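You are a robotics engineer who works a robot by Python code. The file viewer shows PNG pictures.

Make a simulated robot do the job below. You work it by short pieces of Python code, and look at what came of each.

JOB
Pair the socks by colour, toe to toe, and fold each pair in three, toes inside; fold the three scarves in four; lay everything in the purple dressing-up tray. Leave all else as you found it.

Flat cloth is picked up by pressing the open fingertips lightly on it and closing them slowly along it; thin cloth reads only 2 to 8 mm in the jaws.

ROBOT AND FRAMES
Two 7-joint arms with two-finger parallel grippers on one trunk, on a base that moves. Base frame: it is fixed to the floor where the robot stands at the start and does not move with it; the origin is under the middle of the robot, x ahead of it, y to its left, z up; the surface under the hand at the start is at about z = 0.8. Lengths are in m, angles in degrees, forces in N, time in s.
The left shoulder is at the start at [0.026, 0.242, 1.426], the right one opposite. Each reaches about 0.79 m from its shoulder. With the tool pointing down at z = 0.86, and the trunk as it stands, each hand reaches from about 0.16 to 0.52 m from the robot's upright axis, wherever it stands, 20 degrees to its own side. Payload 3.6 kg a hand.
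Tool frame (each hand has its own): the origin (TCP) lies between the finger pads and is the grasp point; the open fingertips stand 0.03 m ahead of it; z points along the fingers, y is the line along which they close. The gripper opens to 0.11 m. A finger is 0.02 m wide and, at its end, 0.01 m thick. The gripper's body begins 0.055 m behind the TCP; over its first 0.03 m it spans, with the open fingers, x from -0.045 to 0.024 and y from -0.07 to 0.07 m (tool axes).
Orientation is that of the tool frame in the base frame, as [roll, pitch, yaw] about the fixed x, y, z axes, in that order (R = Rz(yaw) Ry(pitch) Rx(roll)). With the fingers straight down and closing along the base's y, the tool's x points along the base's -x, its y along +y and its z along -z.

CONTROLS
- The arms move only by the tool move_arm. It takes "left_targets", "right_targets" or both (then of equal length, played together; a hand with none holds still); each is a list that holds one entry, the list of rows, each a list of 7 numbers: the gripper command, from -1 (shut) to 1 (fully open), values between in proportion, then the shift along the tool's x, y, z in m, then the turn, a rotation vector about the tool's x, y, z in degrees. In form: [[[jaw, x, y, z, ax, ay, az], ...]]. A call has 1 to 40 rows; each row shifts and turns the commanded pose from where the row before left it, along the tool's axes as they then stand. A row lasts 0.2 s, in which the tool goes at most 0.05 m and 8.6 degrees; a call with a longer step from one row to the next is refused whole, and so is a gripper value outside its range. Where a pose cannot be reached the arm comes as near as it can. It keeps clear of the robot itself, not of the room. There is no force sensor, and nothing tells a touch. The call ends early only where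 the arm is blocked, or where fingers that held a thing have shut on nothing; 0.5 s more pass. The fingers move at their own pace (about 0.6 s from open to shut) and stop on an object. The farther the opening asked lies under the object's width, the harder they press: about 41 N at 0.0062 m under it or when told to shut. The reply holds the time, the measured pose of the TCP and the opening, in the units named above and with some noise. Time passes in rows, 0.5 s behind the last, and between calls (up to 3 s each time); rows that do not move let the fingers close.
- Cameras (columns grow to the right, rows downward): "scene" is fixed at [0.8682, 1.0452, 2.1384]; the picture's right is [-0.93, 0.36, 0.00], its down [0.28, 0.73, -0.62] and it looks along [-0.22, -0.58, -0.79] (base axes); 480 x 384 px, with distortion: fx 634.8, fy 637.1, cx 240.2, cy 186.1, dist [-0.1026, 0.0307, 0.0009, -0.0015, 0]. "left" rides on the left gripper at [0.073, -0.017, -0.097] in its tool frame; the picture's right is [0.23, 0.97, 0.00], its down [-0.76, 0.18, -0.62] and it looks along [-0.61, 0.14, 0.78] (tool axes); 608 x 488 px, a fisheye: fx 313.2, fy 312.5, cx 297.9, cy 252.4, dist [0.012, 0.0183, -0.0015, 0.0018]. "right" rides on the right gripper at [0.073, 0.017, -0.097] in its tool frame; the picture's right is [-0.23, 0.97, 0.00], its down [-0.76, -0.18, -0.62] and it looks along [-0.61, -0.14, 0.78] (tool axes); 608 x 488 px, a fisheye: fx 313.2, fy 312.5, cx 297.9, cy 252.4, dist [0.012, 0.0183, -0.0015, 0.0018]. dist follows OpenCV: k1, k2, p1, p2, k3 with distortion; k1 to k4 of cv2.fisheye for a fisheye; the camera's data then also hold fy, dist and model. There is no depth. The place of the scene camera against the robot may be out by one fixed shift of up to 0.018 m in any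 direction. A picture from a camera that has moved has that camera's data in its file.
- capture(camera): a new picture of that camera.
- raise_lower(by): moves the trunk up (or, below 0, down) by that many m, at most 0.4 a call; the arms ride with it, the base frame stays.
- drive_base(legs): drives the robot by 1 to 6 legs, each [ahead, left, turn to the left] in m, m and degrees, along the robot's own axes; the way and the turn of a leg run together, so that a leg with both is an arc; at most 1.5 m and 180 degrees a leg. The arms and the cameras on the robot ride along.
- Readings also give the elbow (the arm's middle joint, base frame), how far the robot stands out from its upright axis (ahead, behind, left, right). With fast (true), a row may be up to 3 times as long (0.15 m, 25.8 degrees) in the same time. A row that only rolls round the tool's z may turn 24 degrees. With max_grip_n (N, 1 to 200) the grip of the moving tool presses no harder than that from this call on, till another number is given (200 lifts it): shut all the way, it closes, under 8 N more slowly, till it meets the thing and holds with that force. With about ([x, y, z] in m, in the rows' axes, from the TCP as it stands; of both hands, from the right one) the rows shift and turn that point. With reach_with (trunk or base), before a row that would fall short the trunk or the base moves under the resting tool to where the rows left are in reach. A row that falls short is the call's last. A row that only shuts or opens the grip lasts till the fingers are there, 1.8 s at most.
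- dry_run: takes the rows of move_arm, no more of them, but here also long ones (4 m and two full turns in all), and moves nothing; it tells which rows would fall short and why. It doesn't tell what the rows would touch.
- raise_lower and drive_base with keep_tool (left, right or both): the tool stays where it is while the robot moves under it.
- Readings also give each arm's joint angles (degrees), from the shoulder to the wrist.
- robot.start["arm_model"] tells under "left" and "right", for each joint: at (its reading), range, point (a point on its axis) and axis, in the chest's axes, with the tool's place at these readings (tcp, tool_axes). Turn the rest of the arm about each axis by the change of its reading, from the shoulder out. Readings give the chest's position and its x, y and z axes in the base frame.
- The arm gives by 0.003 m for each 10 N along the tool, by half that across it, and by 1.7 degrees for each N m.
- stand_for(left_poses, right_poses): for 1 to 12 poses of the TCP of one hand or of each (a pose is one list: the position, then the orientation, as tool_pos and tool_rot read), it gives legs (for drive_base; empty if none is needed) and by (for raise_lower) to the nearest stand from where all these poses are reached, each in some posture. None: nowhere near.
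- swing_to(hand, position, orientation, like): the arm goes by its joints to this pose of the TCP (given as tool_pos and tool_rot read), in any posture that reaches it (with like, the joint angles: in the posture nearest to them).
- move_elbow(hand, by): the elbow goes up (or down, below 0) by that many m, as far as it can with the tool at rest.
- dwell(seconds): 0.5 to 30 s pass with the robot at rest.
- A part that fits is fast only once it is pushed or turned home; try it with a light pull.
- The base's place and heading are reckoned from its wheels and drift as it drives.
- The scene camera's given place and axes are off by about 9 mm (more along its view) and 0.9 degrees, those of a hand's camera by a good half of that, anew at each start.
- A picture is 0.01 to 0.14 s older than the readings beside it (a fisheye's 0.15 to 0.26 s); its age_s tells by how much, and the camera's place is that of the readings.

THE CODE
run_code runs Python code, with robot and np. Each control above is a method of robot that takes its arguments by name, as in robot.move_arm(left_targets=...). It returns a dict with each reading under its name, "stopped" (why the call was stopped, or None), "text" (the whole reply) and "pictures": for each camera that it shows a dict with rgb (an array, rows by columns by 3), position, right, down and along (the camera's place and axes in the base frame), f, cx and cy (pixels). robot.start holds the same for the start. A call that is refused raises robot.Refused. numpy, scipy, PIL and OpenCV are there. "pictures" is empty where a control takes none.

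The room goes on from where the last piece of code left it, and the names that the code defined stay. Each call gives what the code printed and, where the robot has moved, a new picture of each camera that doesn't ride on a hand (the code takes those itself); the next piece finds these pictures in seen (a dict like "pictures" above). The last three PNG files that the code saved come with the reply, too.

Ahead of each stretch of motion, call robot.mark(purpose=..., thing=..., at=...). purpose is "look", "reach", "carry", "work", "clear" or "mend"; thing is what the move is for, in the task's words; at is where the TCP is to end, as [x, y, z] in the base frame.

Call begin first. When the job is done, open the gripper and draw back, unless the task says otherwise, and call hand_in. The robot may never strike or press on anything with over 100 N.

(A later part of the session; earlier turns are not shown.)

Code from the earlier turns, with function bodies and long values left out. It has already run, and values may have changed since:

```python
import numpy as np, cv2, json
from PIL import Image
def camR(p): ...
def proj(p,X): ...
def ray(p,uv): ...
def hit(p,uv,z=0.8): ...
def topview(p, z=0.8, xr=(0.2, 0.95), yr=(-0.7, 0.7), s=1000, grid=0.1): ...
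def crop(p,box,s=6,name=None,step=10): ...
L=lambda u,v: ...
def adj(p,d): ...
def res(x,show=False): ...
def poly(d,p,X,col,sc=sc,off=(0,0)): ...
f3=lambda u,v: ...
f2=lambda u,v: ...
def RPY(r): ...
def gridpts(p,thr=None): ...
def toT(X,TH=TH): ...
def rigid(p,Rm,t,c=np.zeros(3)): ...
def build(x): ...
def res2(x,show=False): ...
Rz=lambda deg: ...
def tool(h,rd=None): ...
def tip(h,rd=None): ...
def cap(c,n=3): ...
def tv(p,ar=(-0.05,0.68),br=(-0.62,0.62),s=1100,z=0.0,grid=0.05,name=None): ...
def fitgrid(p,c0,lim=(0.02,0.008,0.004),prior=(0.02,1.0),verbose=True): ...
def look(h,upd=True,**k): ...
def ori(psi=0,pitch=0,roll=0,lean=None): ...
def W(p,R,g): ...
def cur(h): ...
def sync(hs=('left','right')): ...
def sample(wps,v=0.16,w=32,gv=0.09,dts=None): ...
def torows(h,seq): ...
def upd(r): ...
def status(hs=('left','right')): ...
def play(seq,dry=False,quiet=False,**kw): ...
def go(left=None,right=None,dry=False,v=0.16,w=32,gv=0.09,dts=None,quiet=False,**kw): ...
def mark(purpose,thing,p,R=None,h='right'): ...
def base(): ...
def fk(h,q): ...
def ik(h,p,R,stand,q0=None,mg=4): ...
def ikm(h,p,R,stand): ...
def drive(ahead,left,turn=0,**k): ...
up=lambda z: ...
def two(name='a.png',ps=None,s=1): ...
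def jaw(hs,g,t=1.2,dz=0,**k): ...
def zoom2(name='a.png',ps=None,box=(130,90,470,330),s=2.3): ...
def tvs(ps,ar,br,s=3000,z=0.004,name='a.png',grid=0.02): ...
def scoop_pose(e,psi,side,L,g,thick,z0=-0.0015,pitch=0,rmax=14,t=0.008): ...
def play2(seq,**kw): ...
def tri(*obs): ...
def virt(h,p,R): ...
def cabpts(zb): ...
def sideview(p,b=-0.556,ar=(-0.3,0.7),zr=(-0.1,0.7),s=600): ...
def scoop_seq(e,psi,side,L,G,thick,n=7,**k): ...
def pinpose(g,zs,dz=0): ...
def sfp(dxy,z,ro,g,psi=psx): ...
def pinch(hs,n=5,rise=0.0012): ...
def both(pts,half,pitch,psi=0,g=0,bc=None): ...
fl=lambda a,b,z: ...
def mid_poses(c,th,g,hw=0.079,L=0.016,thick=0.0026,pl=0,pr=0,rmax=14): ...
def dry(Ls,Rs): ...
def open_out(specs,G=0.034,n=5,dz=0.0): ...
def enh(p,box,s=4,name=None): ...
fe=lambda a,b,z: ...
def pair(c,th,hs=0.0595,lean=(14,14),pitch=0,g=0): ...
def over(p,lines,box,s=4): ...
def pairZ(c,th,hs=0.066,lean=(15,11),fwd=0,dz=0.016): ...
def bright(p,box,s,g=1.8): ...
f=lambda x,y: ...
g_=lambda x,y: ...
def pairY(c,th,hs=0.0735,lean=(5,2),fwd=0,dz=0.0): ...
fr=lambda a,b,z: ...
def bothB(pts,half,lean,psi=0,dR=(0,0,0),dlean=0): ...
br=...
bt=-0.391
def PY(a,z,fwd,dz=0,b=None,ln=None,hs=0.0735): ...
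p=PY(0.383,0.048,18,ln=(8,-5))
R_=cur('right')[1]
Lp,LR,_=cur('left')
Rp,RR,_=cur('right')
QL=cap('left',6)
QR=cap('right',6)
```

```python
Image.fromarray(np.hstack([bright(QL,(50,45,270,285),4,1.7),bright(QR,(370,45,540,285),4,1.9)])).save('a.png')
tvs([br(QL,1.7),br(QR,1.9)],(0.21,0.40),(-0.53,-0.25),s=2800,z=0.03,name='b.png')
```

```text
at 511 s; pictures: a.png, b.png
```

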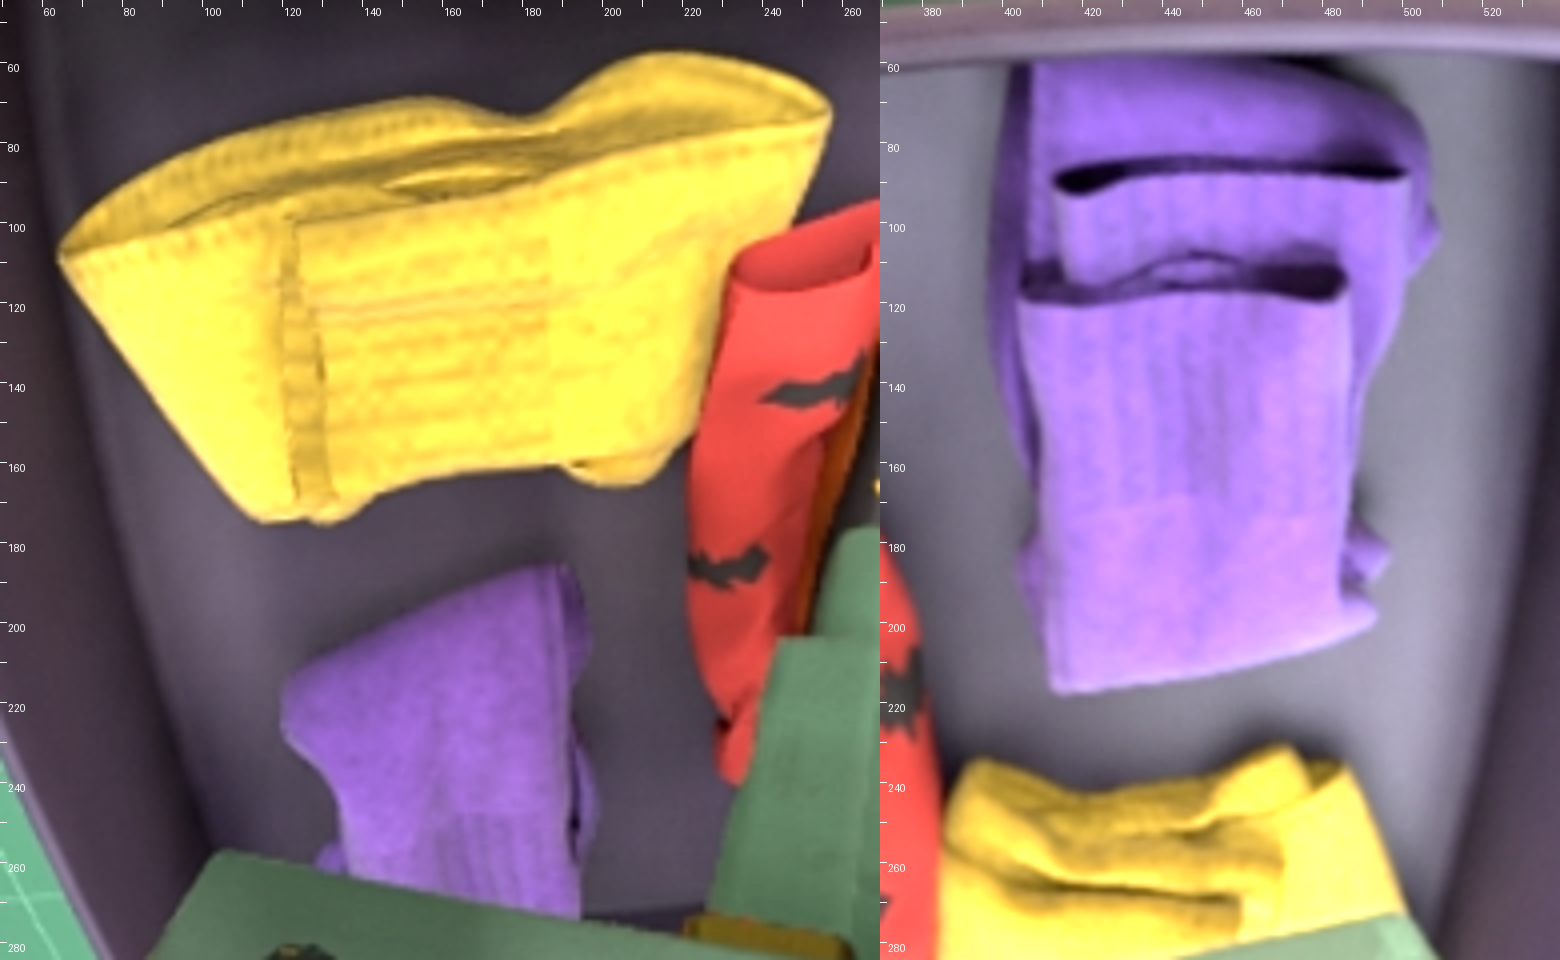

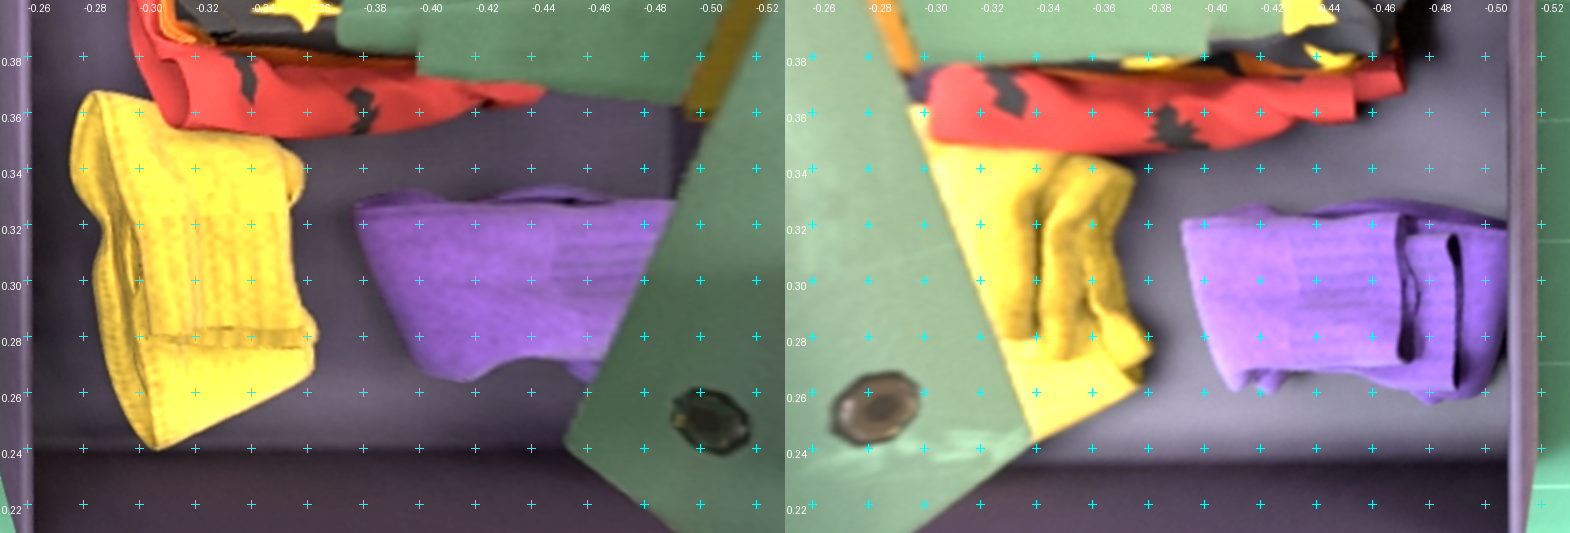

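```python
Lw=[W((0.29,-0.305,0.175),ori(-88,6,0,lean=(17,0)),0.07),W((0.17,-0.27,0.22),ori(-80,4,0,lean=(14,0)),0.11)]
Rw=[W((0.29,-0.475,0.175),ori(-268,2,0,lean=(17,0)),0.07),W((0.17,-0.51,0.22),ori(-266,4,0,lean=(14,0)),0.11)]
r=go(Lw,Rw,v=0.14,dry=True)
if 'every row' in r['text']:
    mark('clear','dressing-up tray',Rw[-1][0],Rw[-1][1],'right')
    go(Lw,Rw,v=0.14)
    QL=cap('left',5);QR=cap('right',5);S=cap('scene')
    two('a.png',[br(QL,1.4),br(QR,1.4)],1.3)
    tvs([br(QL,1.8),br(QR,1.8)],(0.20,0.60),(-0.55,-0.23),s=2300,z=0.028,name='b.png')
    Image.fromarray(S['rgb']).resize((960,768),Image.BICUBIC).save('c.png')
```

```text
11 rows: right hand would fall short: row 11 (row 11: joint 4 at its end (1 is at the shoulder); short by 0.01 m and 0.0 degrees; the last pose is in reach with the trunk moved by 0.05 m; with reach_with the robot looks for a place from which the rows are in reach)
at 511 s; pictures: scene
```

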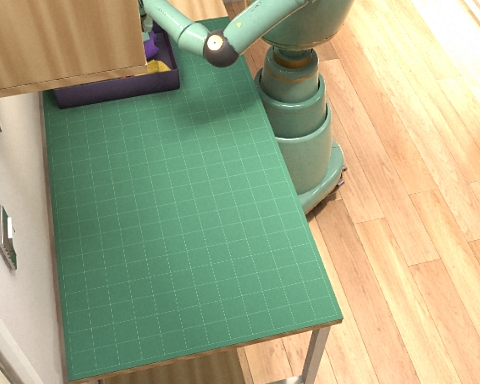

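```python
Lw=[W((0.29,-0.305,0.175),ori(-88,6,0,lean=(14,0)),0.07),W((0.19,-0.27,0.22),ori(-80,4,0,lean=(6,0)),0.11)]
Rw=[W((0.29,-0.475,0.175),ori(-268,2,0,lean=(14,0)),0.07),W((0.19,-0.52,0.22),ori(-266,4,0,lean=(6,0)),0.11)]
r=go(Lw,Rw,v=0.14,dry=True)
if 'every row' in r['text']:
    mark('clear','dressing-up tray',Rw[-1][0],Rw[-1][1],'right')
    go(Lw,Rw,v=0.14)
    QL=cap('left',5);QR=cap('right',5);S=cap('scene')
    two('a.png',[br(QL,1.4),br(QR,1.4)],1.3)
    tvs([br(QL,1.8),br(QR,1.8)],(0.20,0.60),(-0.55,-0.23),s=2300,z=0.028,name='b.png')
    Image.fromarray(np.hstack([robot.start['pictures']['scene']['rgb'],S['rgb']])).resize((1600,640),Image.BICUBIC).save('c.png')
```

```text
10 rows: every row is in reach
t 513.0 rows 10
left tip [ 0.1902 -0.2699  0.2206] err mm [0.2 0.1 0.6] rot [0.  0.1 0.2] gap 0.1098 elbow [0.15 0.03 0.38] q [74.3, 28.6, -76.9, 126.7, 113.3, -123.2, 53.6]
right tip [ 0.1903 -0.5199  0.2205] err mm [0.3 0.1 0.5] rot [ 0.2  0.1 -0. ] gap 0.1098 elbow [ 0.12 -0.82  0.47] q [92.3, 54.9, -96.2, 136.6, -131.8, 97.1, 141.1]
at 513 s; pictures: scene, a.png, b.png, c.png
```

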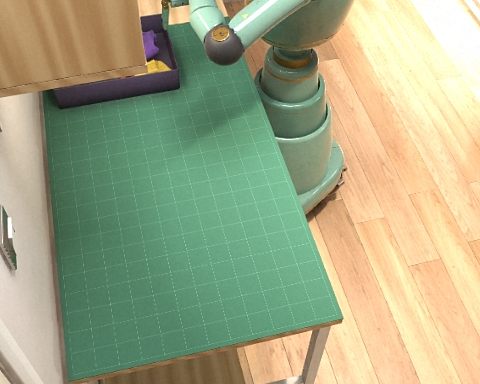

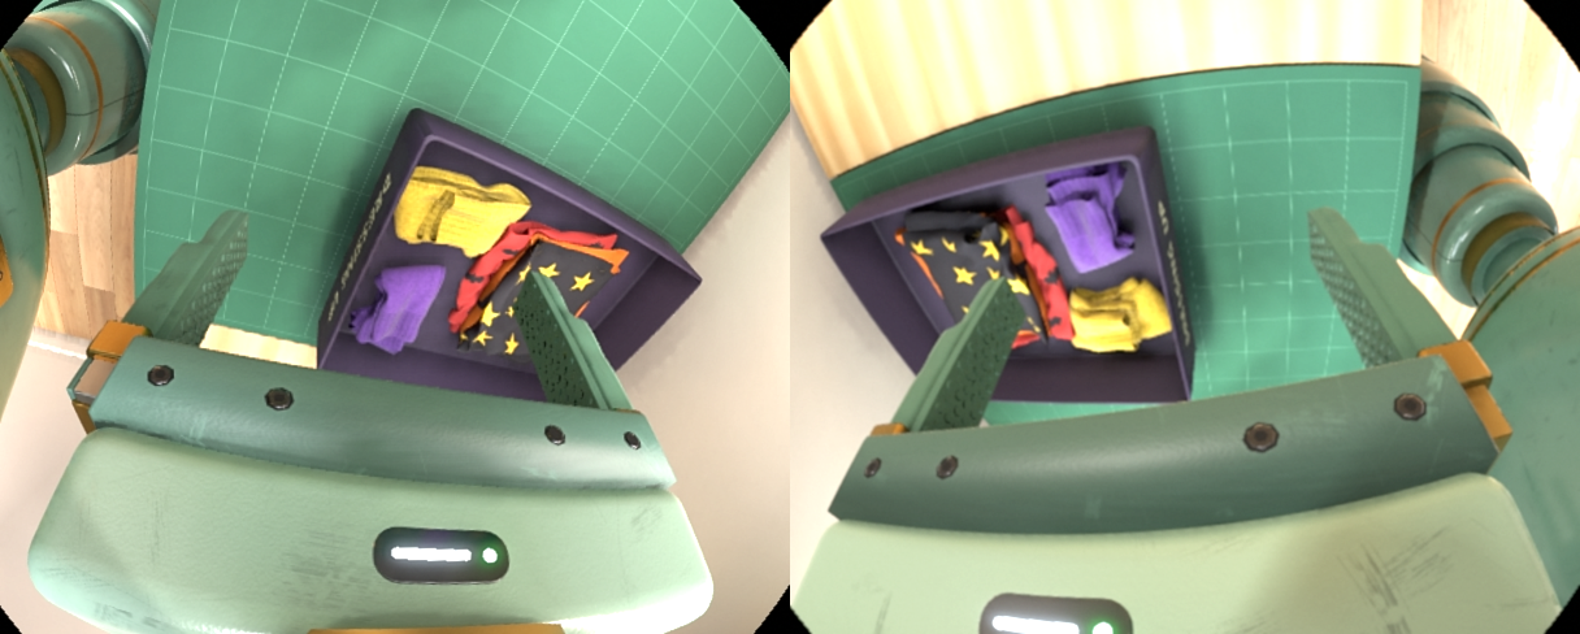

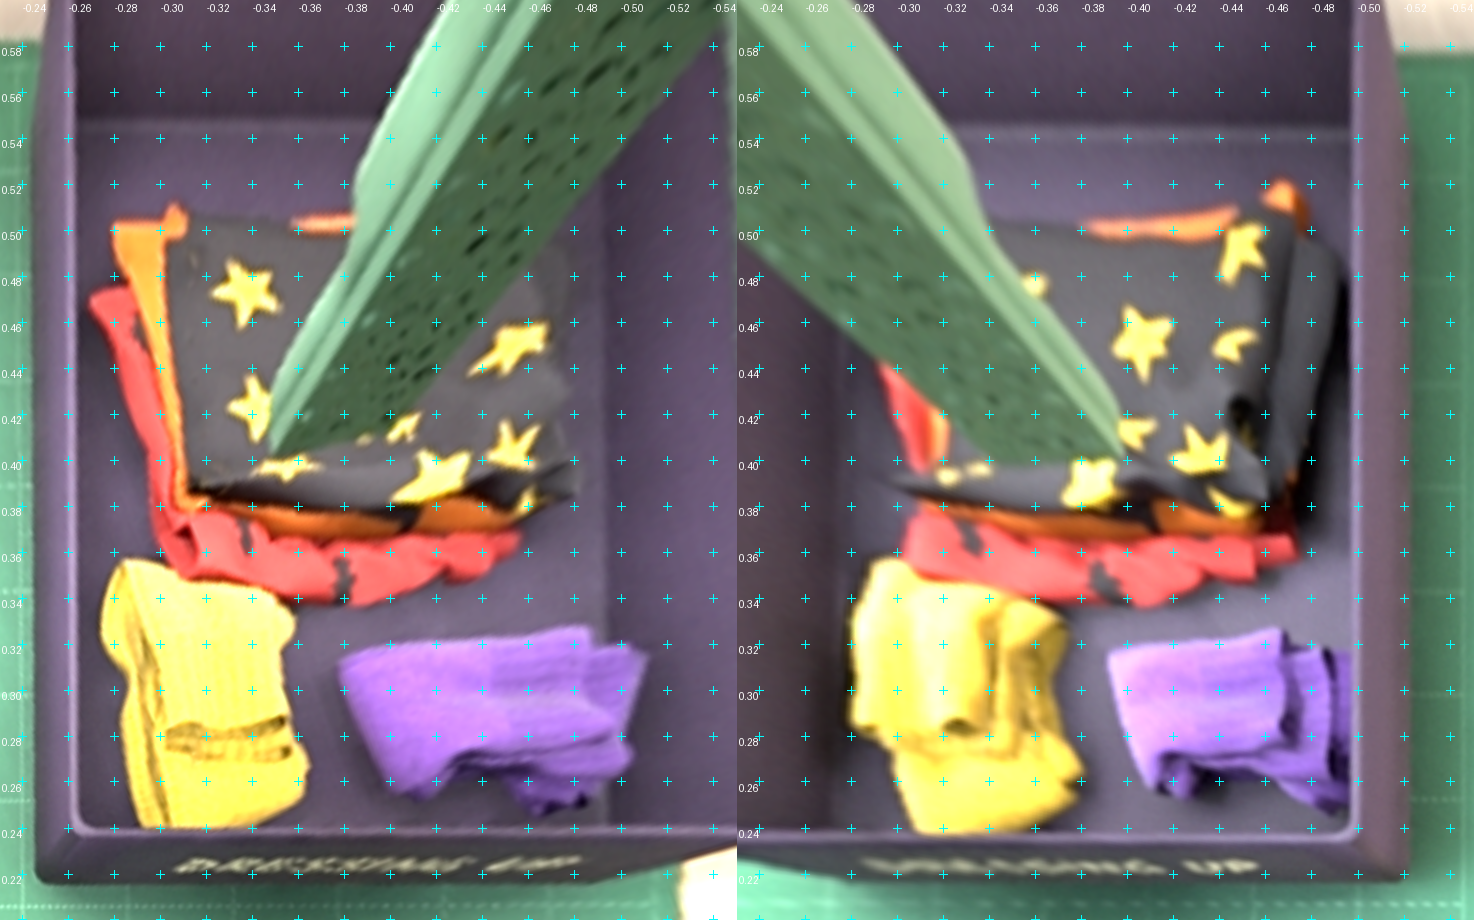

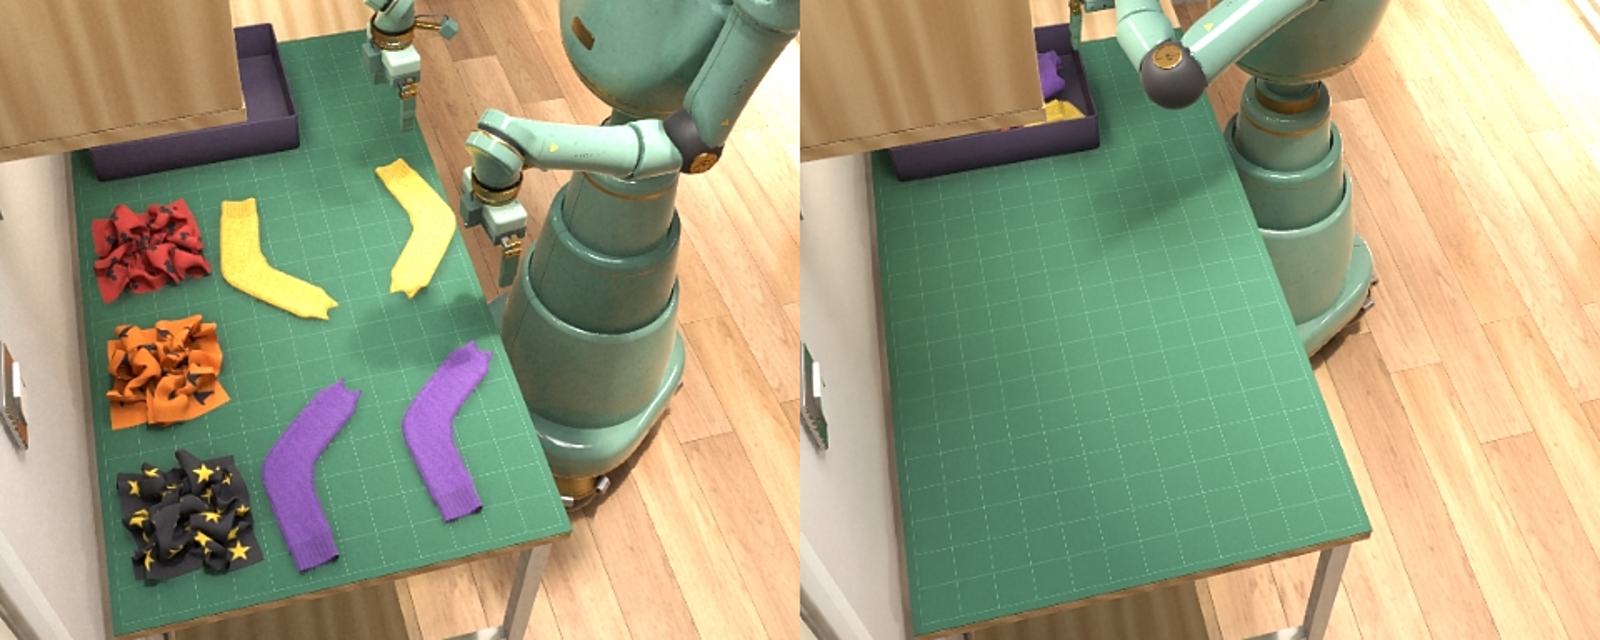

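```python
Image.fromarray(np.hstack([bright(QL,(255,115,415,285),5,1.6),bright(QR,(170,115,310,285),5,1.8)])).save('a.png')
```

```text
at 513 s; pictures: a.png
```

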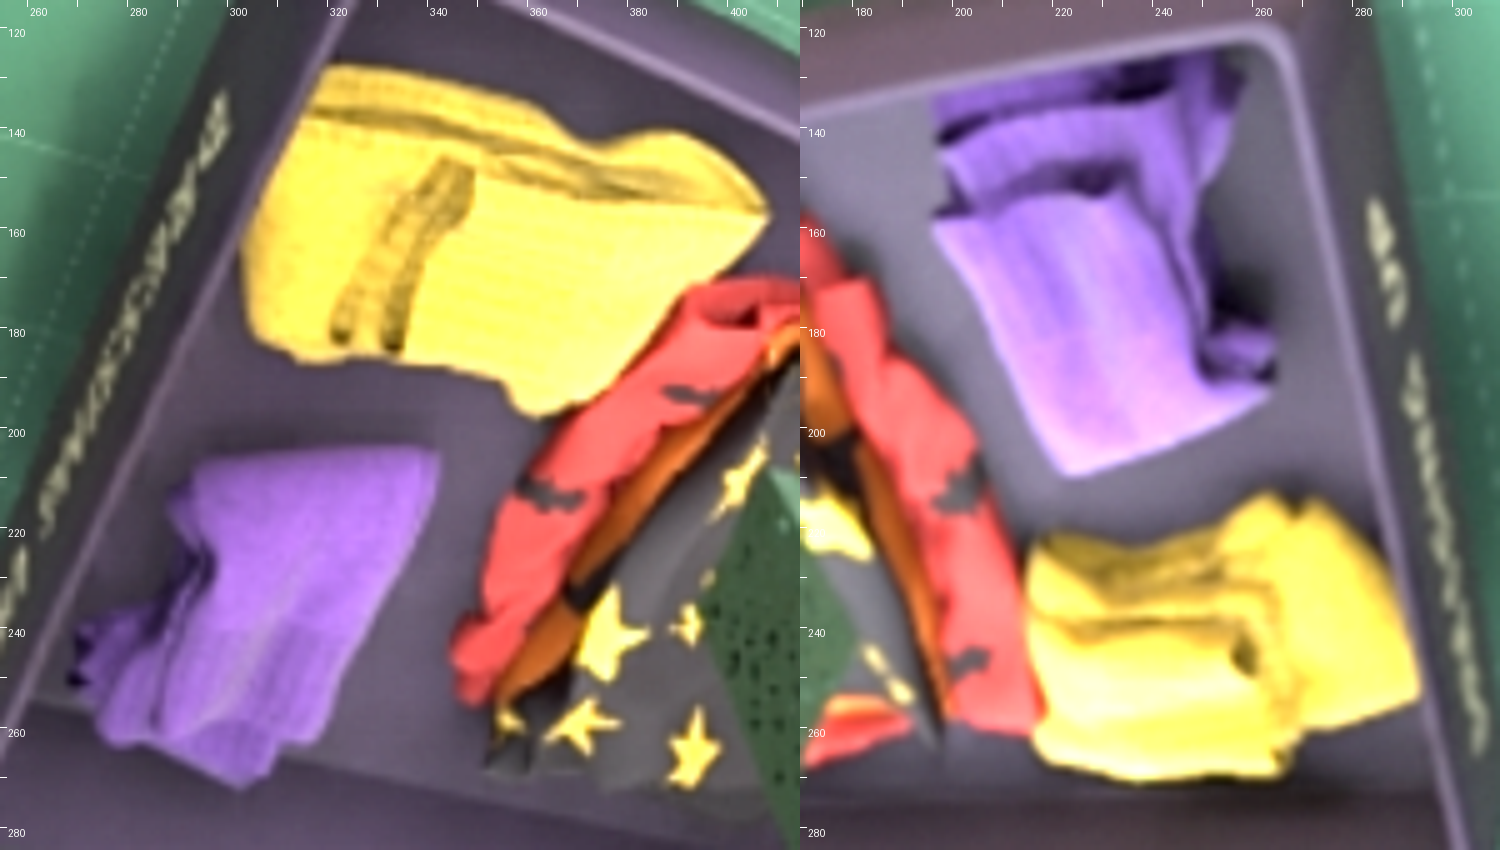

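Request:
hand_in()

```text
Handed in.
```

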